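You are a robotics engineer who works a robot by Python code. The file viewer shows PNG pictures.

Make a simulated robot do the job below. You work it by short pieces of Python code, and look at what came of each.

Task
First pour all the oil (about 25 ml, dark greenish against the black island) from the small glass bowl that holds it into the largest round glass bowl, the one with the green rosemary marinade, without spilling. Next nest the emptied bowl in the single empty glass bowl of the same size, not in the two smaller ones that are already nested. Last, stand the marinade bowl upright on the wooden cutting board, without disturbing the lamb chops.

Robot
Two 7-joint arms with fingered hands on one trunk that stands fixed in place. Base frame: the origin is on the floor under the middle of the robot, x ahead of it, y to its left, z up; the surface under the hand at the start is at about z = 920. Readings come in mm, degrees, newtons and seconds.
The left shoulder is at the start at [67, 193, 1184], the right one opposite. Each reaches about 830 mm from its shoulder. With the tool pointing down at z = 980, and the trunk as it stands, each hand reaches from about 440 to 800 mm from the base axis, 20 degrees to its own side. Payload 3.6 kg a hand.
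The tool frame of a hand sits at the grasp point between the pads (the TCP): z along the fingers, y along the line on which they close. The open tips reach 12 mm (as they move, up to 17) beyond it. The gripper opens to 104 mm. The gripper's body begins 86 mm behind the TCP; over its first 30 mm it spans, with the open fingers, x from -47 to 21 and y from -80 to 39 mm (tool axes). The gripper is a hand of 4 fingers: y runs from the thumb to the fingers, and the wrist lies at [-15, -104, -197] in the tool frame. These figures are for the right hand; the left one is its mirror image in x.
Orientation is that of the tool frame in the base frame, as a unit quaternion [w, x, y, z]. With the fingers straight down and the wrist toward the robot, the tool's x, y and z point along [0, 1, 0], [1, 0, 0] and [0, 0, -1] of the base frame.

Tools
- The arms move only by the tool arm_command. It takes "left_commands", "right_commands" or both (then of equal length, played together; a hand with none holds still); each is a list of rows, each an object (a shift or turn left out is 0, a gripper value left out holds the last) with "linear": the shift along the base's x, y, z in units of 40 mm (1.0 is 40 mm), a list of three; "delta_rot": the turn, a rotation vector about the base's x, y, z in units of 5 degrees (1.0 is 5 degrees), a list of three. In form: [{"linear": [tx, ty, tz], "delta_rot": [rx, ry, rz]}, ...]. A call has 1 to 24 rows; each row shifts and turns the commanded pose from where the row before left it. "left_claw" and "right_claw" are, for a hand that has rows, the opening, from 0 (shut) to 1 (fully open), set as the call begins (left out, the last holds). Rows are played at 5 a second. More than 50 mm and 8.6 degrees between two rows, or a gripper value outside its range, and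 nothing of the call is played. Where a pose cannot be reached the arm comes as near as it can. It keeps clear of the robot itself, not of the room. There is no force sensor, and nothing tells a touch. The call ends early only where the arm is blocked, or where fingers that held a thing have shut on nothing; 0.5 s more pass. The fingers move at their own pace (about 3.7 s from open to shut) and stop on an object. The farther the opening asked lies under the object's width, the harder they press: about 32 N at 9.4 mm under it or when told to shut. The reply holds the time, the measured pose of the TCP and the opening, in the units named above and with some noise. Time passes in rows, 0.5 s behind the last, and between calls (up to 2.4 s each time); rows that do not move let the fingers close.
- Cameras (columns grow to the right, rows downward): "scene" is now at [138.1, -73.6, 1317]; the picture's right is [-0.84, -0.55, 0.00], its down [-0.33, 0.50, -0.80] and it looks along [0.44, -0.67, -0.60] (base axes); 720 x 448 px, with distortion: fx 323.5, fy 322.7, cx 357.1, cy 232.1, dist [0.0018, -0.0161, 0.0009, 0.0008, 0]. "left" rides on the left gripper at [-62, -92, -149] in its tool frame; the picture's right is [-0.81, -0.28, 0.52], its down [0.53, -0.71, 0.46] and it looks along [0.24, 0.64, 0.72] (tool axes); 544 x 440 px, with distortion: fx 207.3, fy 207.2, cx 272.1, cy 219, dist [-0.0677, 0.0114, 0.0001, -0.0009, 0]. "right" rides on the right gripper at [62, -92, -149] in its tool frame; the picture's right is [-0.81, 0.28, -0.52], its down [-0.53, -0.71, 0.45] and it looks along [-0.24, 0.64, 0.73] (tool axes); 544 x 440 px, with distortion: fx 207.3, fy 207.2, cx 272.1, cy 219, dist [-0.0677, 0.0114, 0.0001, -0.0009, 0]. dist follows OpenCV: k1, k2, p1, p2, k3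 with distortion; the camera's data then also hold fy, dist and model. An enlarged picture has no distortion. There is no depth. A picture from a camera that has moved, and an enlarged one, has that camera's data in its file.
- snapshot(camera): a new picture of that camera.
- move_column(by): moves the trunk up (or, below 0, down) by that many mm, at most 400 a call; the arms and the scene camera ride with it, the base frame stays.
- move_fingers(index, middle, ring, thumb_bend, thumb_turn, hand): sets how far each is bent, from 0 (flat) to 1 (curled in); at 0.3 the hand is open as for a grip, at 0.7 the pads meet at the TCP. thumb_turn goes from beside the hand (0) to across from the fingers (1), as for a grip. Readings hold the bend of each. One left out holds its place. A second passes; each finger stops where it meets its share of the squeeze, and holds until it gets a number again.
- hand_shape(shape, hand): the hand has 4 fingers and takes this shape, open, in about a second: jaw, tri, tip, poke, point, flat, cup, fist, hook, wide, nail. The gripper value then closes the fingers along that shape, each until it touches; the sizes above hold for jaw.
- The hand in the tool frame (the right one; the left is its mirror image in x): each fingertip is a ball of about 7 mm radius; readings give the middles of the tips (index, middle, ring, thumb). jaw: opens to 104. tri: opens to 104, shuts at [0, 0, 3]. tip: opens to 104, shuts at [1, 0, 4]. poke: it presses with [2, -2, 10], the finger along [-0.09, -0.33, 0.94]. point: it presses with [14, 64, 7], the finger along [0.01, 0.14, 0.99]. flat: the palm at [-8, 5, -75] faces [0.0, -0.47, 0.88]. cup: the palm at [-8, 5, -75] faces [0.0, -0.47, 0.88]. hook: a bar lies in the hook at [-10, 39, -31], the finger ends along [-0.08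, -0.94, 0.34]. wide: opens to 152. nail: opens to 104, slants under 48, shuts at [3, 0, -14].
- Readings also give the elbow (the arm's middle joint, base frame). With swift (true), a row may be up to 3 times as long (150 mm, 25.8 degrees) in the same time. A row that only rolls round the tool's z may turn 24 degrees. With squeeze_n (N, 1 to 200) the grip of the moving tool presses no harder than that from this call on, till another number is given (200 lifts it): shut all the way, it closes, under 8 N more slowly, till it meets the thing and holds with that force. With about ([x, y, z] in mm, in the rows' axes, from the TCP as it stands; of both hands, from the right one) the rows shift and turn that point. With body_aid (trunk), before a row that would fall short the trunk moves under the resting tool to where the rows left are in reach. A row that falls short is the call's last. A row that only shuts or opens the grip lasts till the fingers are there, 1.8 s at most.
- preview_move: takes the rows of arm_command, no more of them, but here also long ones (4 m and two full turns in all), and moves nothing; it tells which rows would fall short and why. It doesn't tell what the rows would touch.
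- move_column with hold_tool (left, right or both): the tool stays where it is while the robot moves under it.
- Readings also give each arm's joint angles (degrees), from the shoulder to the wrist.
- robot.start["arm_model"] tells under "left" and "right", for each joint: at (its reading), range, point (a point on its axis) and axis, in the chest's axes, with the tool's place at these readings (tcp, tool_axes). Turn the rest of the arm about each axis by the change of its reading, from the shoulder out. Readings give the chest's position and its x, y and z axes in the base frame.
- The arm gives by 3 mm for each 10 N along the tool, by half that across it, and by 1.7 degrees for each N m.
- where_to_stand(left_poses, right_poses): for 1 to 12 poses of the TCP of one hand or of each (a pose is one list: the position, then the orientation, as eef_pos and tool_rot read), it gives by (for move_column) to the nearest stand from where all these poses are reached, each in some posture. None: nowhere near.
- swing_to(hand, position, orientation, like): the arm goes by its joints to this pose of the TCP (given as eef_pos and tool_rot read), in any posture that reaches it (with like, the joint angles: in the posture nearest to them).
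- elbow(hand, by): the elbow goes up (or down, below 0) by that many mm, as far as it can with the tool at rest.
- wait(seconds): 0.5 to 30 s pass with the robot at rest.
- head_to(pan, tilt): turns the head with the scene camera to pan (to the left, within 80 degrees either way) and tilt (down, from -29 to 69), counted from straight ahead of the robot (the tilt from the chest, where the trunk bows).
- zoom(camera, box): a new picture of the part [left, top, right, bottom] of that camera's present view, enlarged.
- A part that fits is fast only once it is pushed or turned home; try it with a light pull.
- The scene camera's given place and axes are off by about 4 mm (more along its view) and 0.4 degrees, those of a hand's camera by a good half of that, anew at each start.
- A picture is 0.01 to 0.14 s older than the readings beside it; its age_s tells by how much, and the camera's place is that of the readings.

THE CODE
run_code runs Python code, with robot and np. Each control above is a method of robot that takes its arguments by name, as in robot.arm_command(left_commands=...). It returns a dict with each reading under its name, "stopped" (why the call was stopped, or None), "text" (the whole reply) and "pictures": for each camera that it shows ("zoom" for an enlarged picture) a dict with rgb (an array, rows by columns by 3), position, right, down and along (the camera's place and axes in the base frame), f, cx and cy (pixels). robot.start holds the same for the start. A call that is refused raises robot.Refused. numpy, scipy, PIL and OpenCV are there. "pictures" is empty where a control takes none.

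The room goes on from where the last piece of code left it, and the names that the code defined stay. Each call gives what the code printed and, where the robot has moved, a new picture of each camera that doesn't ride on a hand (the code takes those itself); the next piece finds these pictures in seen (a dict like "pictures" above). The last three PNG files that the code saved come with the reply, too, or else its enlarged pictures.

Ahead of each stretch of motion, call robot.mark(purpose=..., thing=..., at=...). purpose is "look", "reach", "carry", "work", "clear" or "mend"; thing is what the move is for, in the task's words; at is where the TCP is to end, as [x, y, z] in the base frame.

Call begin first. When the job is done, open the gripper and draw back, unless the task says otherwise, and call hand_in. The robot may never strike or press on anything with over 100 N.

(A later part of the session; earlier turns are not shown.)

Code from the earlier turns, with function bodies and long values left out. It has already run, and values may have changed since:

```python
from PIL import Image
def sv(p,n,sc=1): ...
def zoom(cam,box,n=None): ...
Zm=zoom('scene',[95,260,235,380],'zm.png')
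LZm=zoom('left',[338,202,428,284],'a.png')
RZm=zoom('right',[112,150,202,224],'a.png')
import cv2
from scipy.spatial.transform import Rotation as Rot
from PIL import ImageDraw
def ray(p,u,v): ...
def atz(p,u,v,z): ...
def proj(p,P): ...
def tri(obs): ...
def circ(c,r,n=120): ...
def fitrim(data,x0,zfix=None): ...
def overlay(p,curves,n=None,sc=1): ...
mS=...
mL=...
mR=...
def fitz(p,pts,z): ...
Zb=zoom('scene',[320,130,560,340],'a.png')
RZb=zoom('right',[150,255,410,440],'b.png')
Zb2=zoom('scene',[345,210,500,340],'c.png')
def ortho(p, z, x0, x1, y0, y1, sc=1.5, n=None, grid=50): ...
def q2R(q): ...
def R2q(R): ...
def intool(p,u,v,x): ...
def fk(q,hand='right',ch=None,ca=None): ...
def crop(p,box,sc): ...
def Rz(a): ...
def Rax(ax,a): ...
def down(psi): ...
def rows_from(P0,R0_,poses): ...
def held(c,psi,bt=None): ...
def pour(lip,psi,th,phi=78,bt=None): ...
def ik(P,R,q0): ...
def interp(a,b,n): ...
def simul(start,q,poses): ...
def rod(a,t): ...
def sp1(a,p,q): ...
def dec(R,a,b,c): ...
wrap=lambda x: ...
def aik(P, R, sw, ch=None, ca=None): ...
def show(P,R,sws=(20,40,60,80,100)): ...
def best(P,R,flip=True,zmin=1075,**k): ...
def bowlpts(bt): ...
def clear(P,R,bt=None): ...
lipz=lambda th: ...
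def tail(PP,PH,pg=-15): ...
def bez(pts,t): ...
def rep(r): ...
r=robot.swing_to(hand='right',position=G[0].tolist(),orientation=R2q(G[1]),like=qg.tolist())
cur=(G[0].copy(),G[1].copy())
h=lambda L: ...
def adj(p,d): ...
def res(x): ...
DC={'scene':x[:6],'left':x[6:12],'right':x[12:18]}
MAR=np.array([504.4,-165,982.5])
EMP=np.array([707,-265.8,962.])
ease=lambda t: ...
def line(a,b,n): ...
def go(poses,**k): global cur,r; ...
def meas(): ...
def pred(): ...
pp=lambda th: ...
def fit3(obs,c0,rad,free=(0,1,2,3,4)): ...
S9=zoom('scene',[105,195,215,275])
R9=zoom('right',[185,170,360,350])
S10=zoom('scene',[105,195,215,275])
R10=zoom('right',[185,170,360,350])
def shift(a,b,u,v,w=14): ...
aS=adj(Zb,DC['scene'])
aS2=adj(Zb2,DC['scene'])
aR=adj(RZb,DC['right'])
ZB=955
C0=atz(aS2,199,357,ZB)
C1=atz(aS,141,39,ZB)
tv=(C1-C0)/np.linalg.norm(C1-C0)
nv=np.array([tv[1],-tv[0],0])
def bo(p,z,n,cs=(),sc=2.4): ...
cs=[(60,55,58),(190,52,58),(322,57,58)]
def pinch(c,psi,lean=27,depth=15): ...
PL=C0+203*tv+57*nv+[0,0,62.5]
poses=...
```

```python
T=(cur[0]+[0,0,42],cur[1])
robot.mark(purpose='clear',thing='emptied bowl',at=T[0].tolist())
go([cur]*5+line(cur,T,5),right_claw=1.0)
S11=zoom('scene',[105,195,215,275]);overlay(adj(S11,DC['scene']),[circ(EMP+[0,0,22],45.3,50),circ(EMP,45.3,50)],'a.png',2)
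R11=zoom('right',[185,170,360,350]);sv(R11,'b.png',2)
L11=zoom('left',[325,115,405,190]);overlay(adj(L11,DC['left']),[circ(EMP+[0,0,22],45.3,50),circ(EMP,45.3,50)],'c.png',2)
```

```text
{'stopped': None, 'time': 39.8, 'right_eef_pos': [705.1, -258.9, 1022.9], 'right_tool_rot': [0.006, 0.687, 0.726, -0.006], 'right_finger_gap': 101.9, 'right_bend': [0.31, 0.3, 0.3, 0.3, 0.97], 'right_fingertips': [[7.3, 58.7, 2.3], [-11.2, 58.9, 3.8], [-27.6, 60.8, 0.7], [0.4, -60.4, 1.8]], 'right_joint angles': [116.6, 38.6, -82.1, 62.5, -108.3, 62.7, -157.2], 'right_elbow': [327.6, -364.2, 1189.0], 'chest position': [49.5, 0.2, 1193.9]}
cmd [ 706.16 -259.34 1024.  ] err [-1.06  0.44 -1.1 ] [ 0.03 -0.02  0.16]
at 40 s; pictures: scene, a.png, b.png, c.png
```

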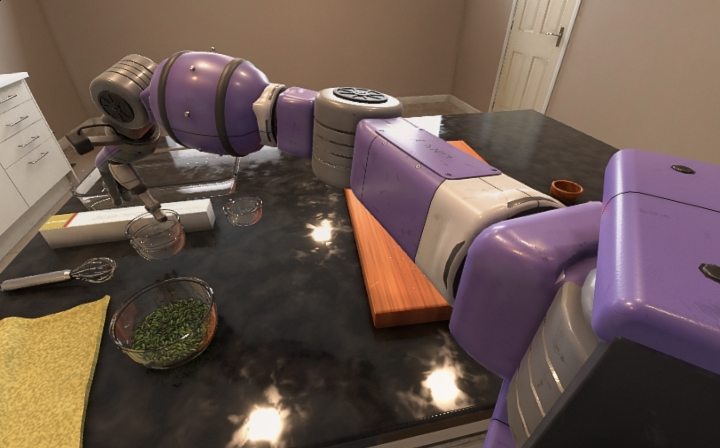

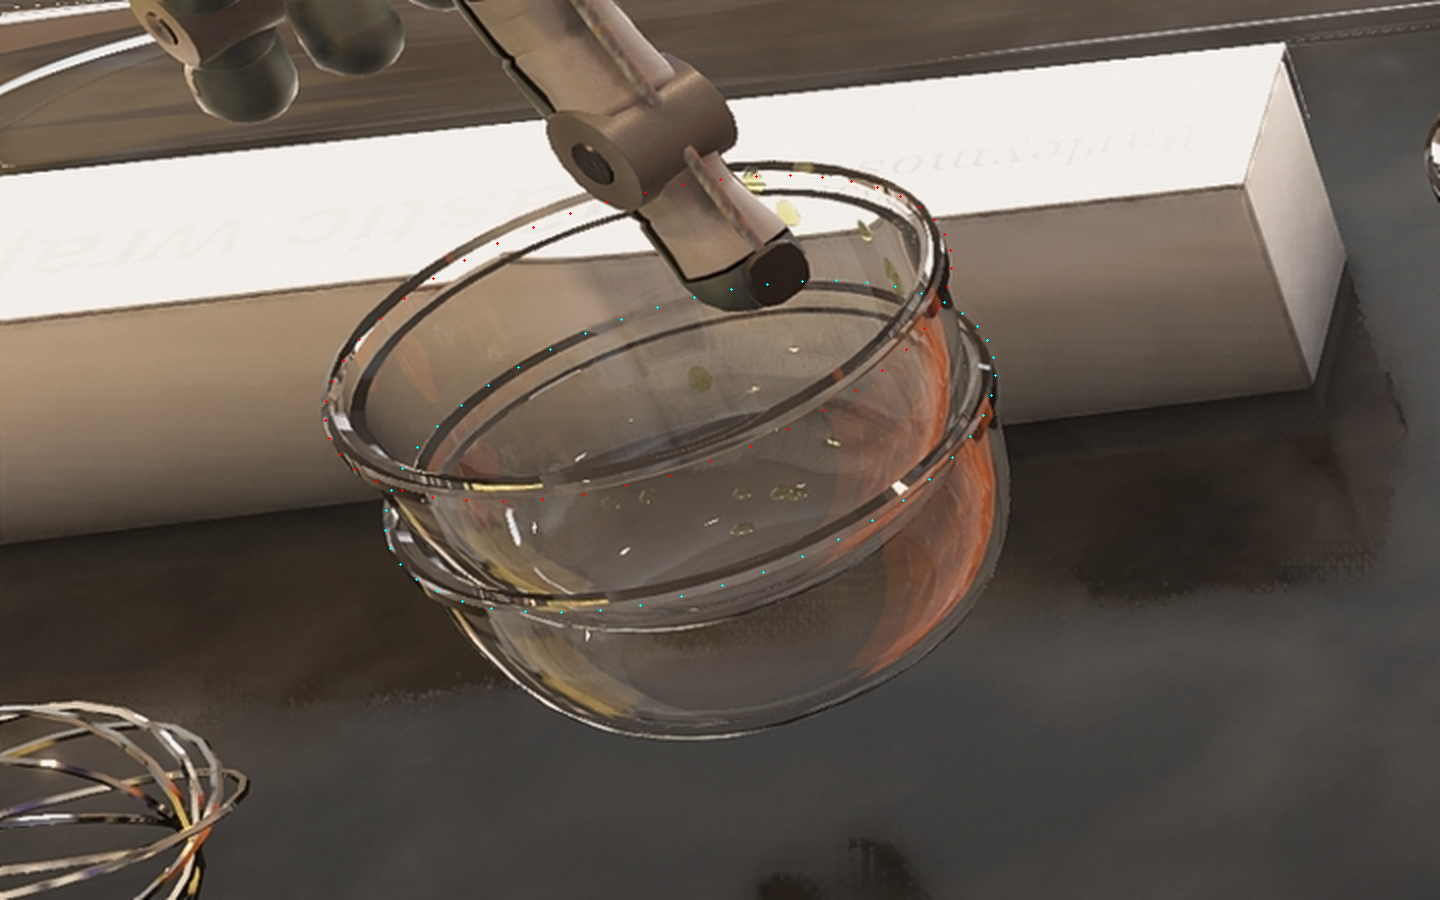

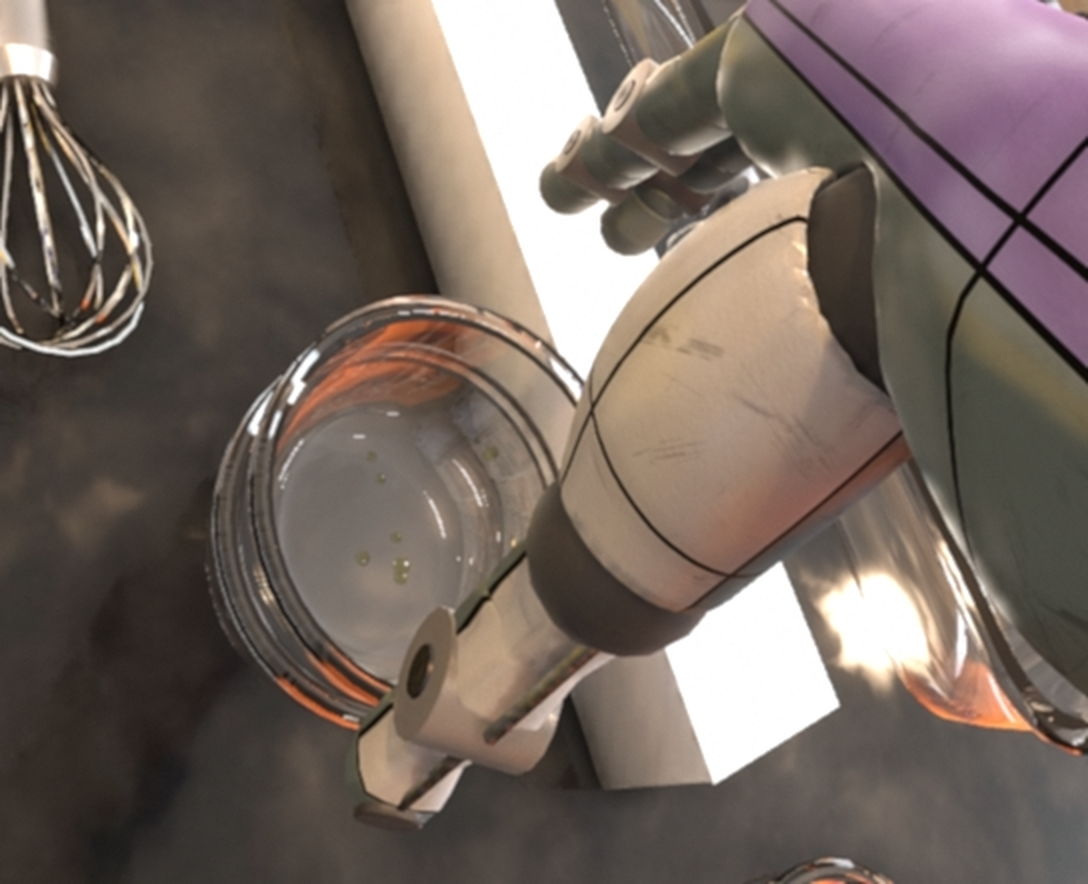

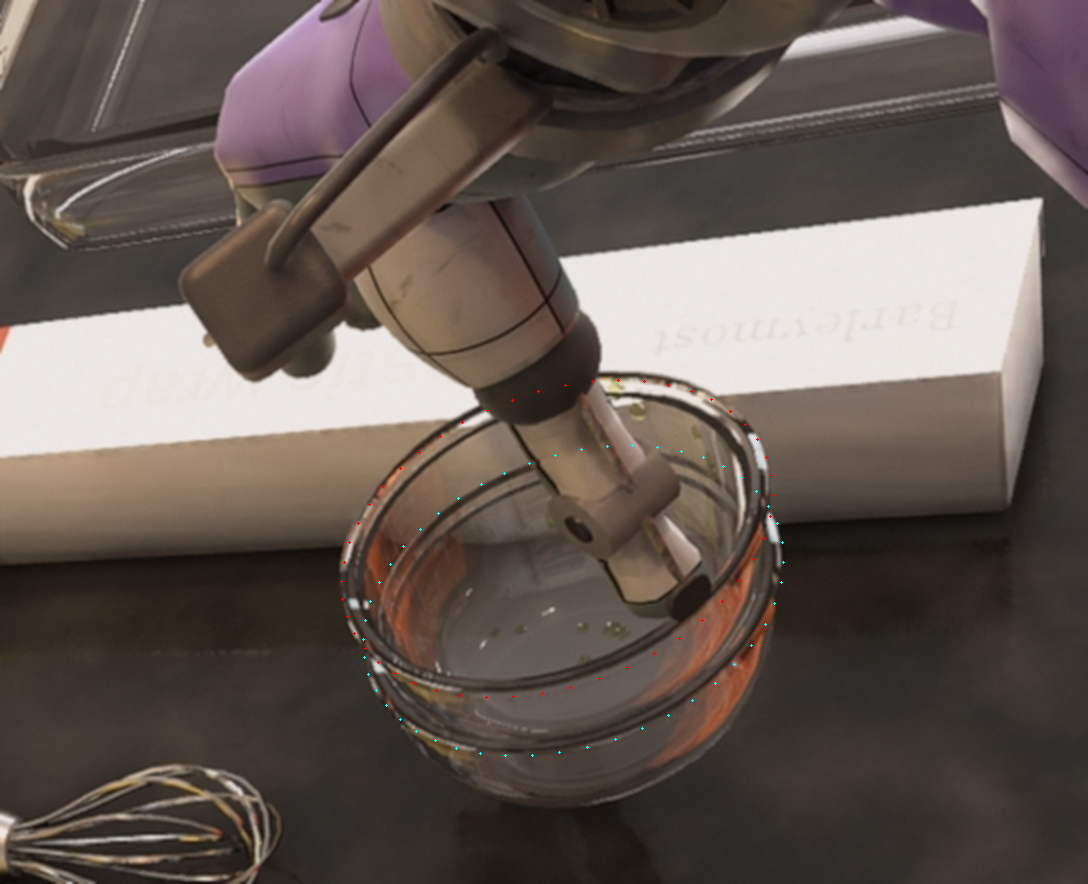

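```python
PSI=-40
G=pinch(MAR,PSI);T=pinch(MAR+[0,0,48],PSI)
robot.mark(purpose='reach',thing='marinade bowl',at=G[0].tolist())
ln=line(cur,T,13)
path=[(bez([cur[0],cur[0]+[-40,15,15],T[0]+[0,0,35],T[0]],ease(t)),l[1]) for t,l in zip(np.linspace(0,1,14)[1:],ln)]
go(path,right_claw=0.34,squeeze_n=200)
S12=zoom('scene',[90,220,270,380]);overlay(adj(S12,DC['scene']),[circ(MAR,63,50)],'a.png',2)
R12=zoom('right',[150,170,400,420]);overlay(adj(R12,DC['right']),[circ(MAR,63,50)],'b.png',2)
L12=zoom('left',[330,170,460,290]);overlay(adj(L12,DC['left']),[circ(MAR,63,50)],'c.png',2)
P,R=meas();tips=np.array(r['right_fingertips'])@R.T+P;print(tips,np.linalg.norm(tips[:,:2]-MAR[:2],axis=1))
```

```text
{'stopped': None, 'time': 42.7, 'right_eef_pos': [552.4, -202.5, 1014.0], 'right_tool_rot': [-0.212, 0.88, 0.414, -0.098], 'right_finger_gap': 35.9, 'right_bend': [0.57, 0.56, 0.56, 0.55, 1.0], 'right_fingertips': [[6.3, 25.1, 4.4], [-11.8, 24.8, 3.6], [-27.2, 25.6, 0.6], [-0.1, -24.5, 2.8]], 'right_joint angles': [120.5, 43.6, -85.0, 86.8, -97.9, 96.1, -98.1], 'right_elbow': [311.4, -385.8, 1199.1], 'chest position': [49.8, 1.1, 1190.0]}
cmd [ 552.19 -201.18 1015.17] err [ 0.21 -1.32 -1.17] [ 0.14 -0.11  0.35]
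[[ 572.13 -210.61  998.7 ]
 [ 560.65 -224.61  999.49]
 [ 552.42 -237.79 1001.76]
 [ 534.53 -187.86 1022.63]] [81.65 81.96 87.2  37.82]
at 43 s; pictures: scene, a.png, b.png, c.png
```

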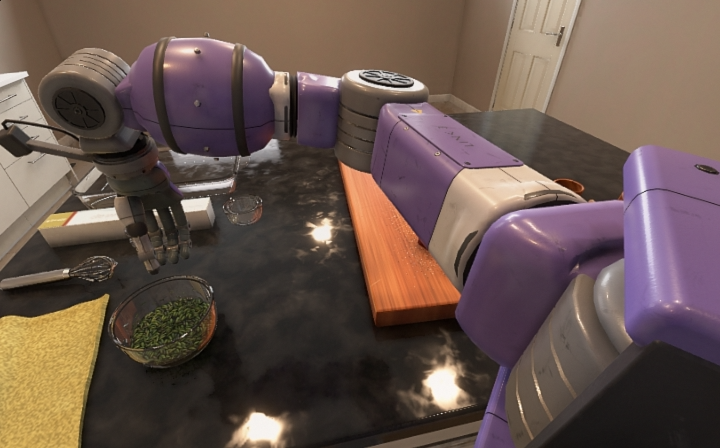

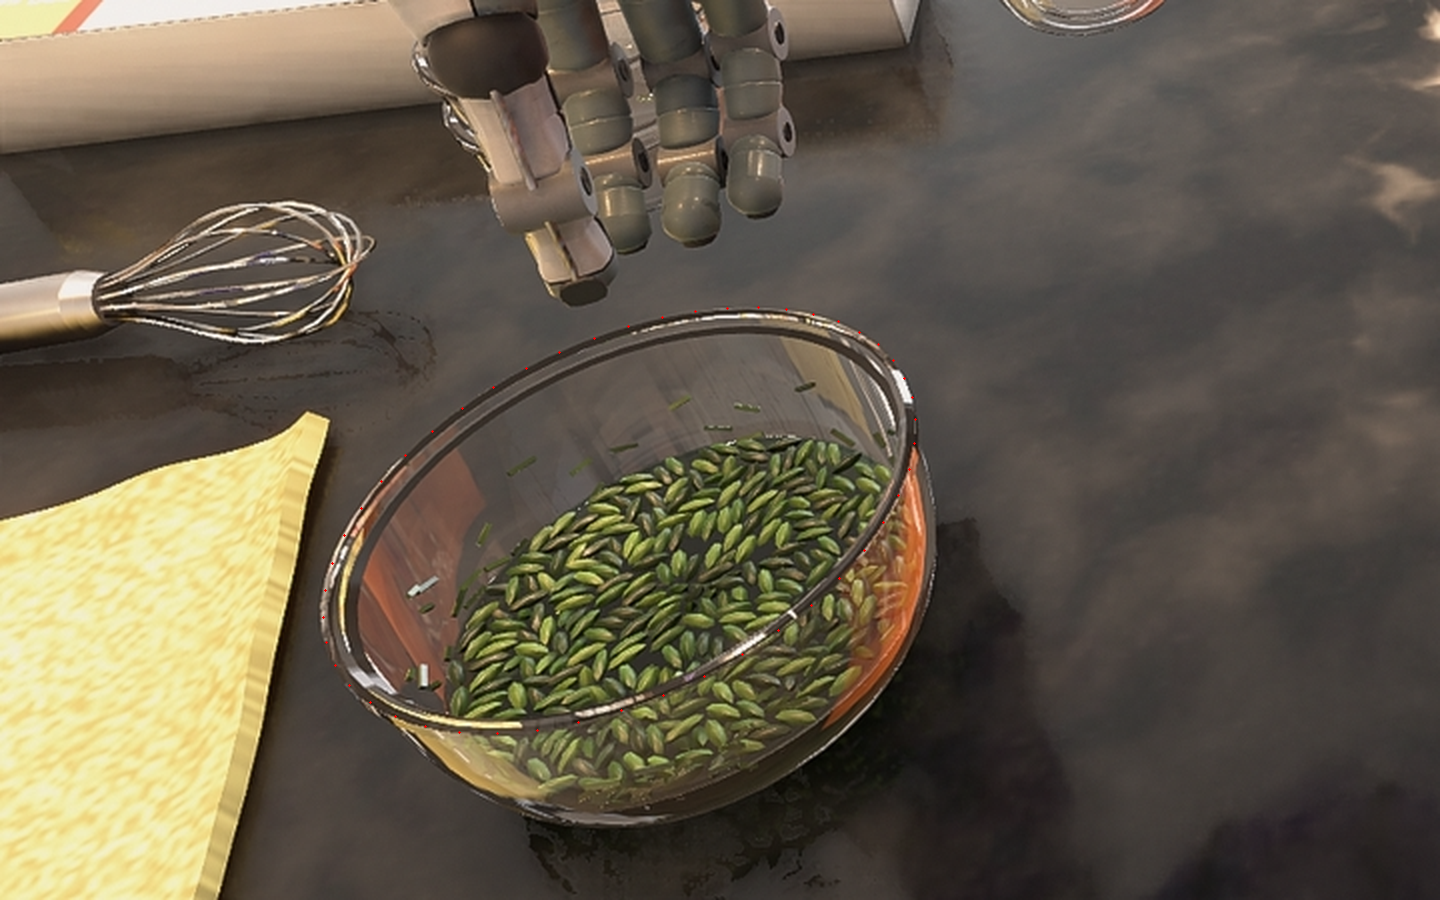

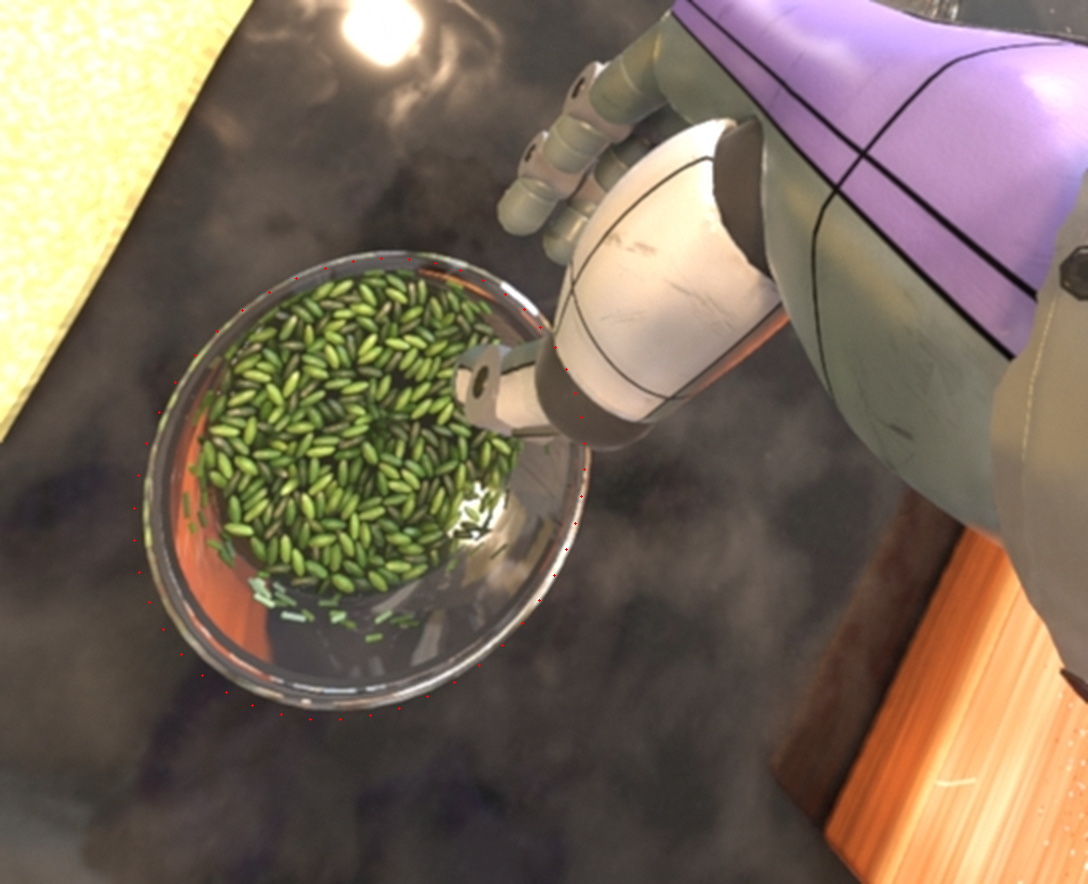

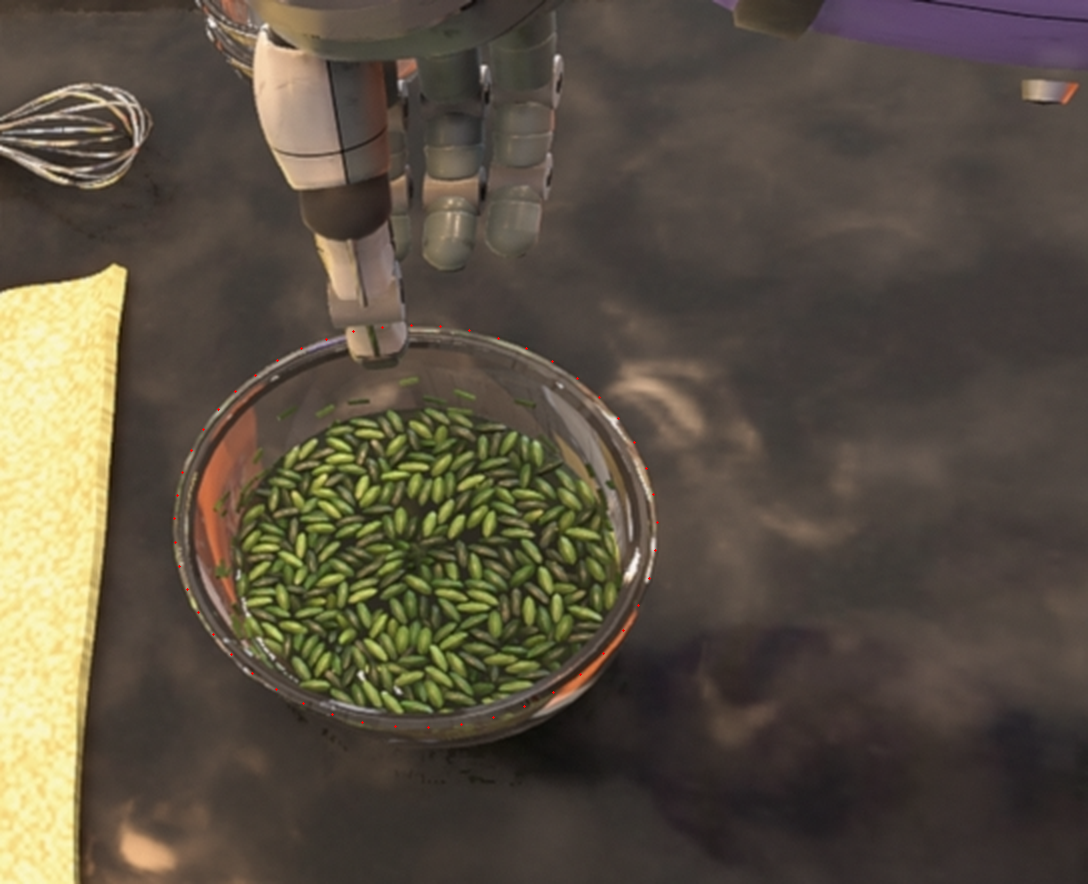

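```python
G=pinch(MAR+[0.7,0,0],PSI)
go(line(cur,G,6))
go([cur]*6,right_claw=0.0)
def three(cs,sb=[90,240,270,385],lb=[330,170,460,290]):
    a=adj(zoom('scene',sb),DC['scene']);overlay(a,cs,'a.png',2)
    b=adj(zoom('right',[130,170,400,420]),DC['right']);overlay(b,cs,'b.png',2)
    c=adj(zoom('left',lb),DC['left']);overlay(c,cs,'c.png',2)
    return a,b,c
V13=three([circ(MAR,63,50)])
P,R=meas();tips=np.array(r['right_fingertips'])@R.T+P;print(tips,np.linalg.norm(tips[:,:2]-MAR[:2],axis=1))
```

```text
{'stopped': None, 'time': 44.3, 'right_eef_pos': [552.3, -202.0, 968.2], 'right_tool_rot': [-0.211, 0.881, 0.411, -0.098], 'right_finger_gap': 35.9, 'right_bend': [0.57, 0.56, 0.56, 0.55, 1.0], 'right_fingertips': [[6.3, 25.1, 4.4], [-11.8, 24.8, 3.6], [-27.2, 25.6, 0.6], [-0.1, -24.5, 2.8]], 'right_joint angles': [115.8, 44.1, -86.5, 87.8, -101.0, 91.4, -96.7], 'right_elbow': [310.9, -388.3, 1176.3], 'chest position': [49.8, 1.1, 1190.1]}
cmd [ 552.89 -201.18  967.17] err [-0.59 -0.82  1.03] [-0.02 -0.09  0.01]
{'stopped': None, 'time': 47.5, 'right_eef_pos': [552.4, -201.9, 967.7], 'right_tool_rot': [-0.209, 0.882, 0.411, -0.096], 'right_finger_gap': 0.0, 'right_bend': [0.71, 0.71, 0.71, 0.68, 1.0], 'right_fingertips': [[5.0, 4.6, 3.1], [-13.4, 2.8, 3.4], [-27.1, 0.6, 0.1], [0.7, -8.5, 1.6]], 'right_joint angles': [115.8, 44.2, -86.6, 88.1, -101.3, 91.3, -96.5], 'right_elbow': [310.9, -388.3, 1176.3], 'chest position': [49.9, 1.1, 1190.0]}
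cmd [ 552.89 -201.18  967.17] err [-0.49 -0.72  0.53] [-0.15 -0.4  -0.06]
[[ 557.71 -199.82  962.88]
 [ 544.53 -212.78  963.37]
 [ 535.33 -222.96  967.28]
 [ 546.48 -196.02  970.08]] [63.67 62.4  65.7  52.28]
at 48 s; pictures: scene, a.png, b.png, c.png
```

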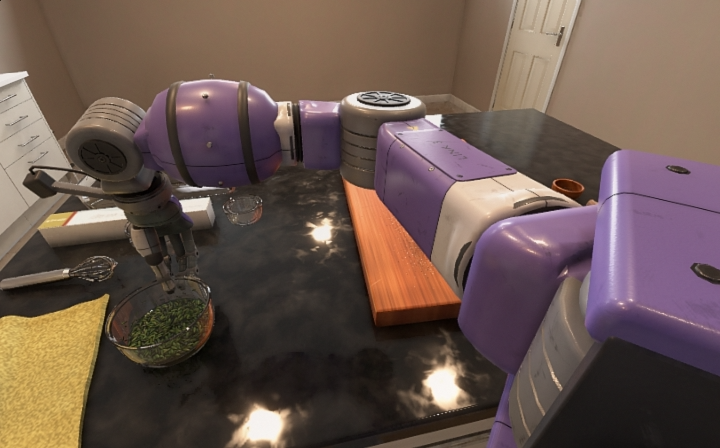

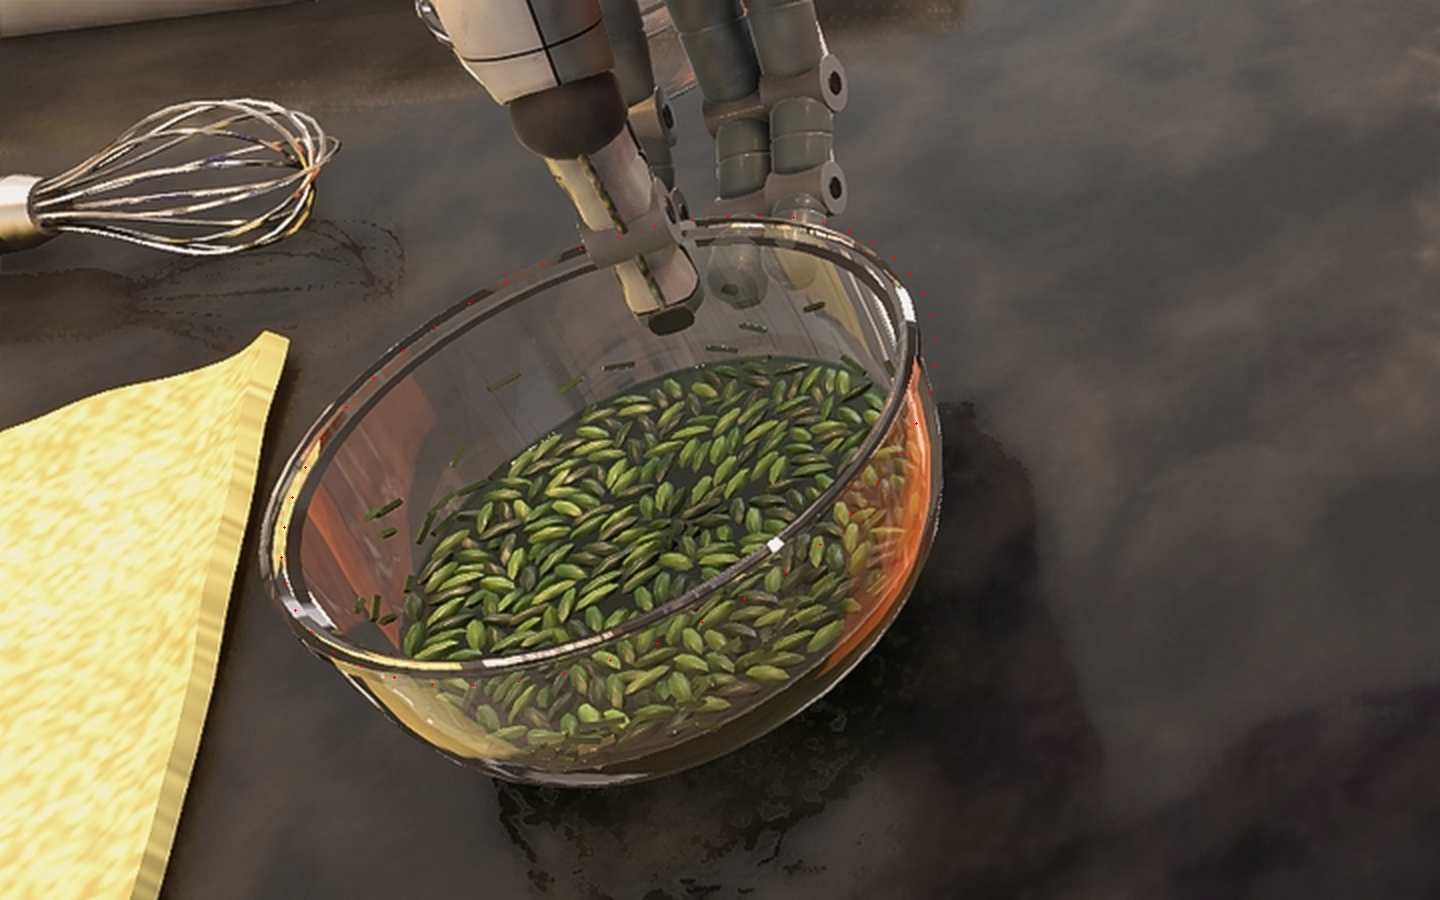

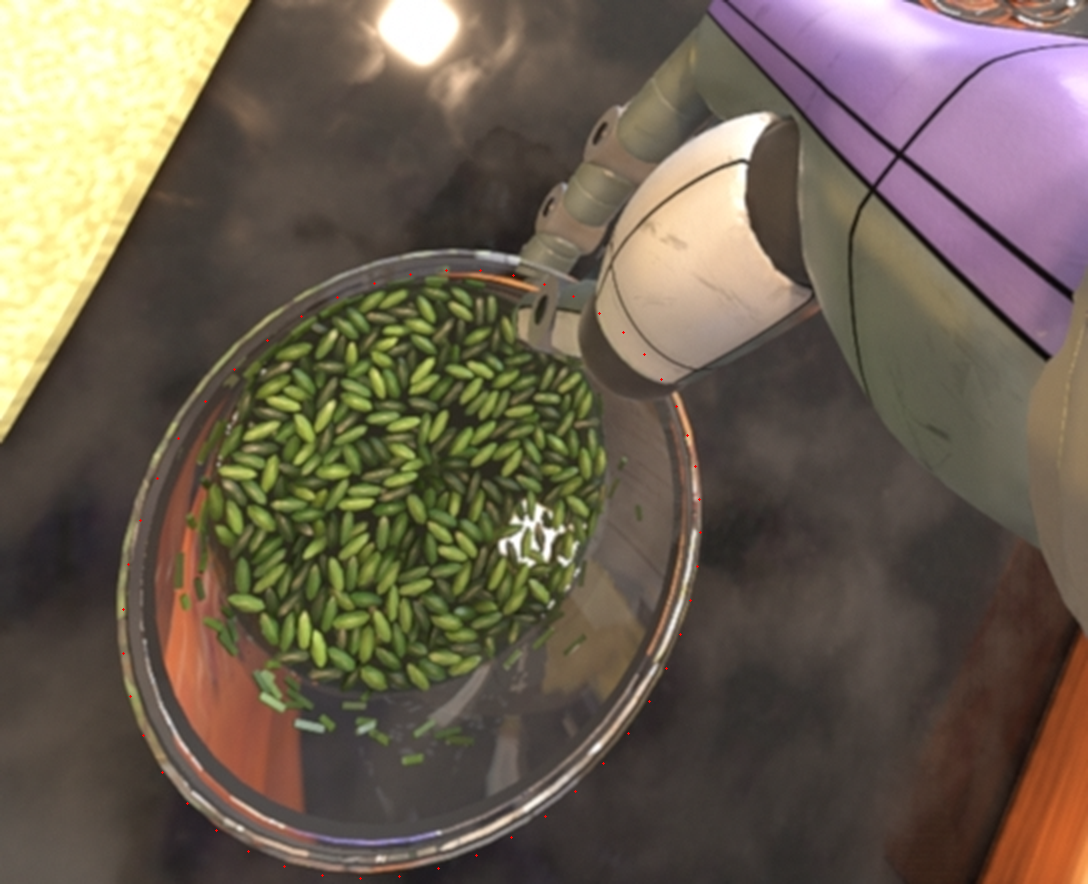

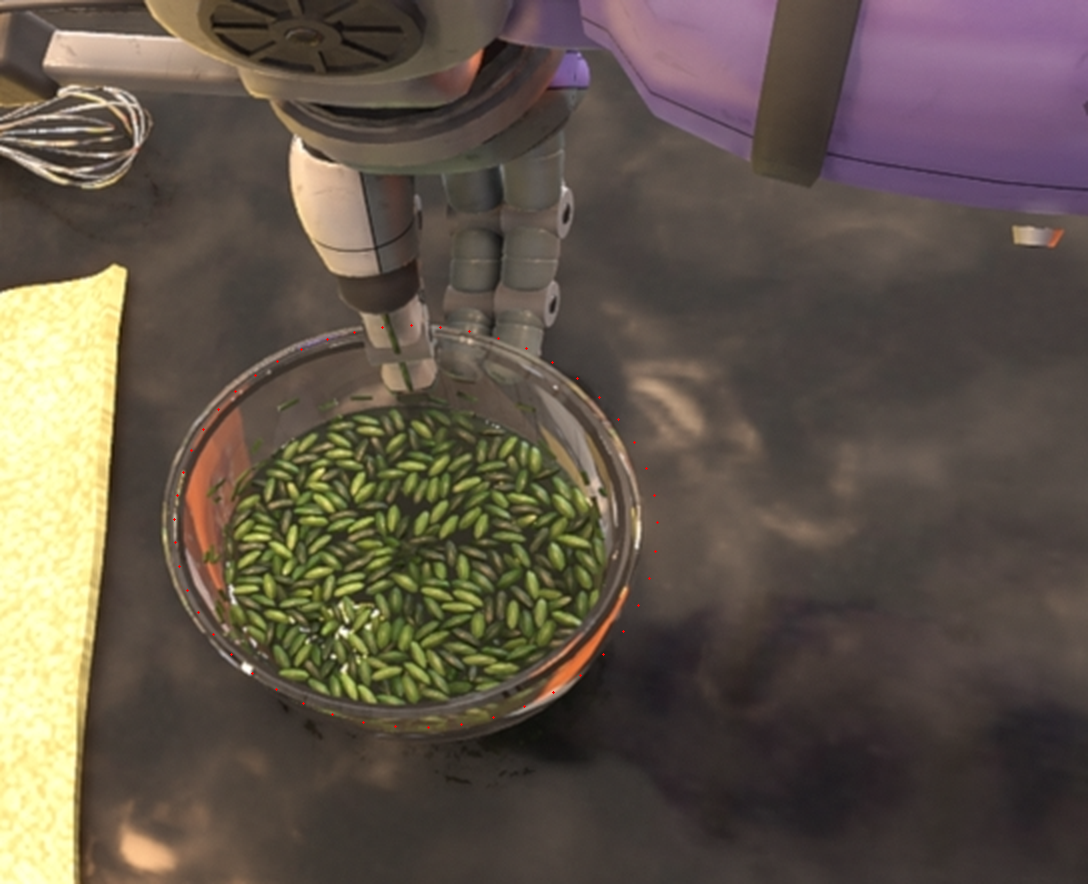

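```python
robot.mark(purpose='carry',thing='marinade bowl onto the cutting board',at=pinch(PL,PSI)[0].tolist())
go(line(cur,(cur[0]+[0,0,20],cur[1]),6))
V14=three([circ(MAR+[2,4,20],63,50)])
```

```text
{'stopped': None, 'time': 49.2, 'right_eef_pos': [554.0, -200.3, 988.0], 'right_tool_rot': [-0.213, 0.881, 0.41, -0.1], 'right_finger_gap': 0.0, 'right_bend': [0.71, 0.71, 0.71, 0.68, 1.0], 'right_fingertips': [[5.4, 6.5, 2.3], [-13.4, 2.8, 3.4], [-27.1, 0.6, 0.1], [-0.2, -8.1, 1.3]], 'right_joint angles': [117.6, 43.7, -85.6, 87.1, -99.5, 93.8, -97.2], 'right_elbow': [312.2, -387.8, 1184.5], 'chest position': [50.1, 1.0, 1190.0]}
cmd [ 552.89 -201.18  987.17] err [1.11 0.88 0.83] [ 0.08  0.23 -0.07]
at 49 s; pictures: scene, a.png, b.png, c.png
```

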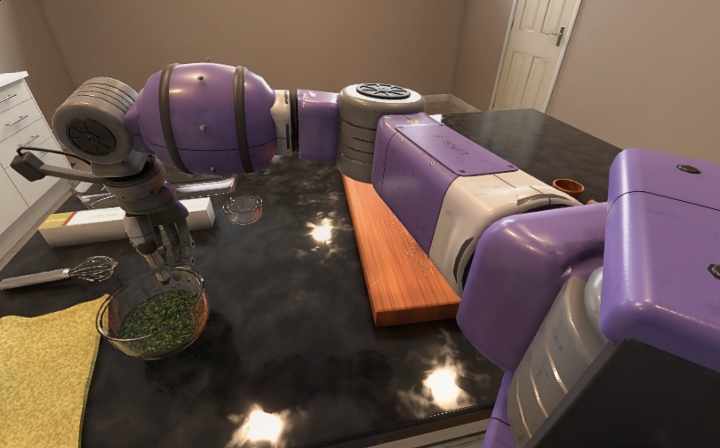

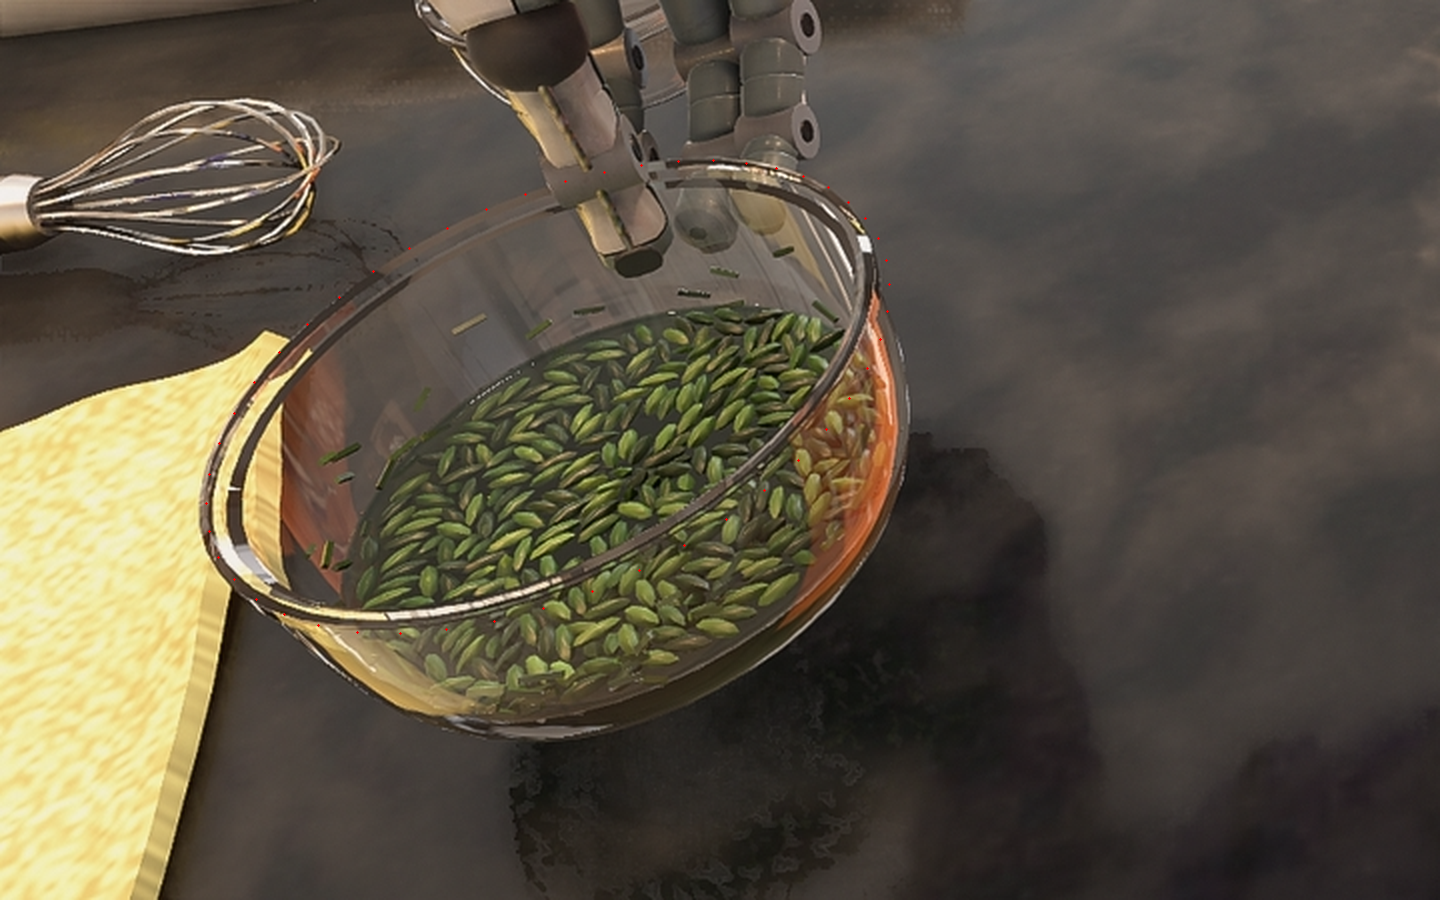

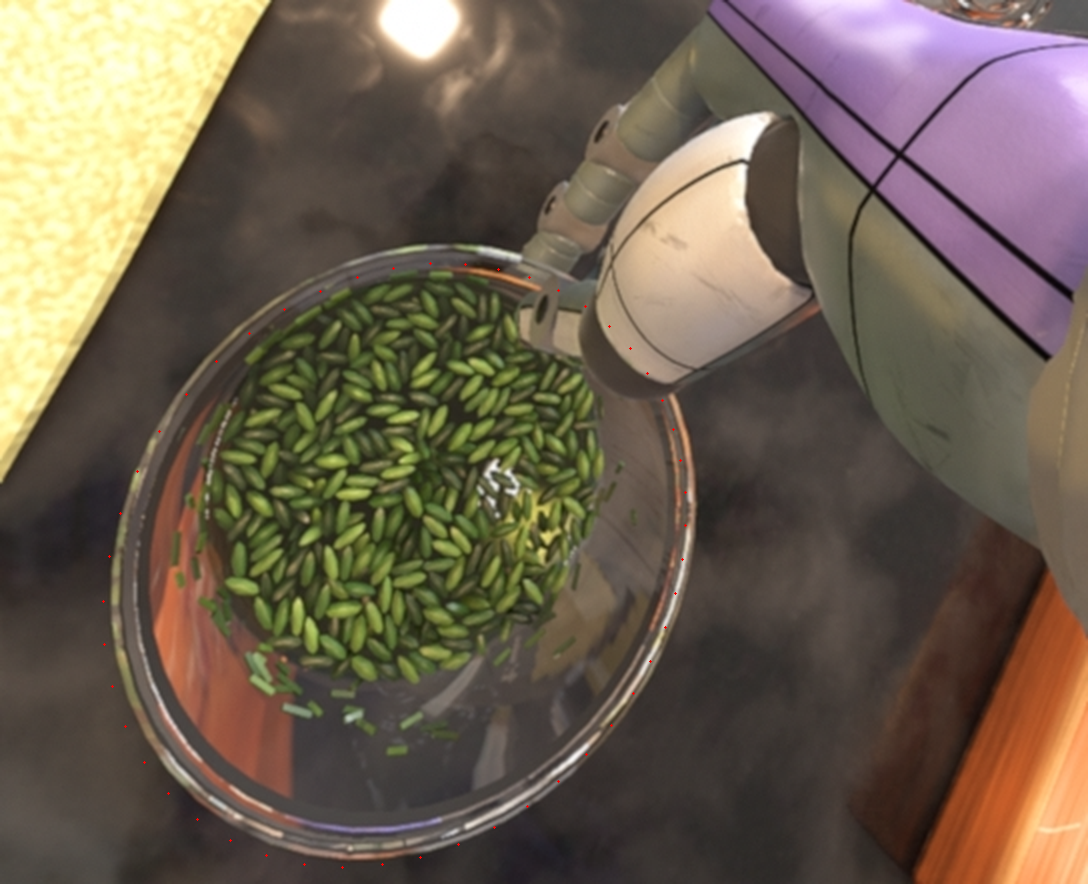

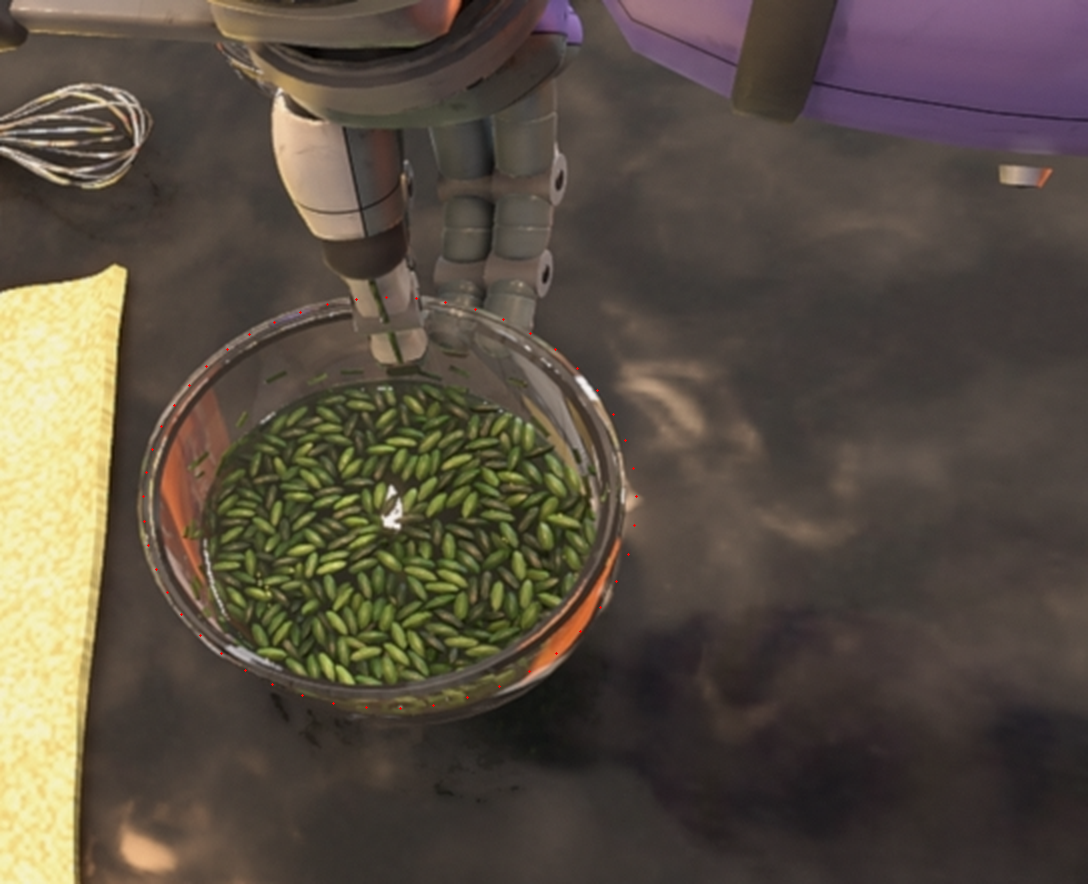

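```python
mS2=h([(200,515),(213,450),(255,378),(320,315),(400,258),(500,205),(690,158),(760,161),(820,184),(862,222),(877,270),(865,335),(825,405),(740,487),(640,556),(530,602),(420,625),(330,625),(250,604),(213,565)])
mR2=h([(111,605),(122,510),(160,420),(220,345),(300,284),(380,251),(450,243),(510,253),(678,400),(695,480),(688,580),(655,670),(590,760),(510,820),(420,853),(340,858),(250,838),(180,790),(128,705)])
mL2=h([(138,505),(150,440),(195,375),(260,324),(335,299),(440,301),(510,322),(575,368),(615,430),(627,500),(610,570),(560,640),(480,687),(390,704),(300,692),(215,648),(160,580)])
x,e=fit3([(V14[0],mS2),(V14[1],mR2),(V14[2],mL2)],MAR+[0,0,20],62.5);print(x,e)
print(fit3([(V14[0],mS2),(V14[2],mL2)],MAR+[0,0,20],62.5))
print(fit3([(V14[1],mR2)],MAR+[0,0,20],62.5))
print('start',fit3([(adj(Zm,DC['scene']),mS),(adj(LZm,DC['left']),mL),(adj(RZm,DC['right']),mR)],MAR,62.5))
print('start',fit3([(adj(Zm,DC['scene']),mS),(adj(LZm,DC['left']),mL)],MAR,62.5))
```

```text
[ 508.92 -160.69 1002.71   -2.01    1.98] 0.8471473265836769
(array([ 507.48, -159.98, 1003.8 ,   -0.9 ,    1.95]), np.float64(0.3918739639403131))
(array([ 511.18, -162.8 , 1005.88,   -0.46,    1.99]), np.float64(0.17103766166083864))
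start (array([ 504.06, -165.12,  982.41,    1.17,   -0.47]), np.float64(0.3408895195221428))
start (array([ 503.71, -164.88,  982.88,    1.23,   -0.13]), np.float64(0.28225380291310226))
at 49 s; pictures: none, as the robot has not moved
```

```python
c0=np.array([508.9,-160.9,1003.3]);MT=cur[1].T@(c0-cur[0]);print(MT)
Rc=cur[1].copy();cT=PL+[0,0,34]
path=[]
for t in np.linspace(0,1,23)[1:]:
    u=ease(t);R=Rot.from_rotvec(np.radians([1.8,-2.0,0])*ease(min(1,2*t))).as_matrix()@Rc
    c=bez([c0,c0+[-8,-20,70],cT+[35,80,12],cT],u);path.append((c-R@MT,R))
    if len(path)%3==0: print(c,'n',(c-C0)@nv,'bottom',c[2]-62.5)
pv=robot.preview_move(right_commands=rows_from(*cur,path))['text'];print(pv)
if pv.startswith('every'):
    go(path)
    def predm():
        P,R=meas();c=P+R@MT;return [circ(c,63,50),circ(PL-[0,0,62.5],42,40),circ(PL-[0,0,35],57.5,50)]
    a=adj(zoom('scene',[290,150,500,320]),DC['scene']);overlay(a,predm(),'a.png',2)
    b=adj(zoom('right',[130,170,400,420]),DC['right']);overlay(b,predm(),'b.png',2)
    V15=(a,b)
    sv(robot.snapshot(camera='left')['pictures']['left'],'c.png',1.5)
```

```text
[  2.58 -60.41  12.68]
[ 507.01 -165.76 1013.34] n -283.58023225713 bottom 950.844299550897
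[ 496.52 -193.54 1034.13] n -257.32613768391997 bottom 971.6322263729978
[ 471.82 -259.2  1051.84] n -195.35979778346226 bottom 989.338605605225
[ 436.66 -351.99 1059.56] n -107.60395774546541 bottom 997.0639688902243
[ 402.41 -440.7  1058.67] n -23.220722796649166 bottom 996.1733494458381
[ 379.14 -498.9  1054.54] n 32.740129362528556 bottom 992.035990855999
[ 369.31 -522.24 1051.72] n 55.55419719192288 bottom 989.2161233789641
every row is in reach
right fingertips at the last pose, as now bent (base frame): [[420.0, -563.0, 1031.0], [406.0, -575.0, 1031.0], [397.0, -585.0, 1033.0], [407.0, -559.0, 1037.0]]
{'stopped': None, 'time': 54.0, 'right_eef_pos': [415.7, -565.2, 1035.7], 'right_tool_rot': [-0.217, 0.88, 0.415, -0.077], 'right_finger_gap': 0.0, 'right_bend': [0.71, 0.71, 0.71, 0.68, 1.0], 'right_fingertips': [[6.2, 4.4, 3.0], [-12.0, 4.3, 2.9], [-27.1, 0.6, 0.1], [-0.9, -8.2, 2.0]], 'right_joint angles': [116.1, 84.6, -75.9, 74.5, -96.7, 92.8, -150.6], 'right_elbow': [125.3, -499.6, 1192.5], 'chest position': [47.5, 0.6, 1196.4]}
cmd [ 413.21 -563.48 1035.66] err [ 2.49 -1.72  0.04] [-0.15 -0.01 -0.12]
at 54 s; pictures: scene, a.png, b.png, c.png
```

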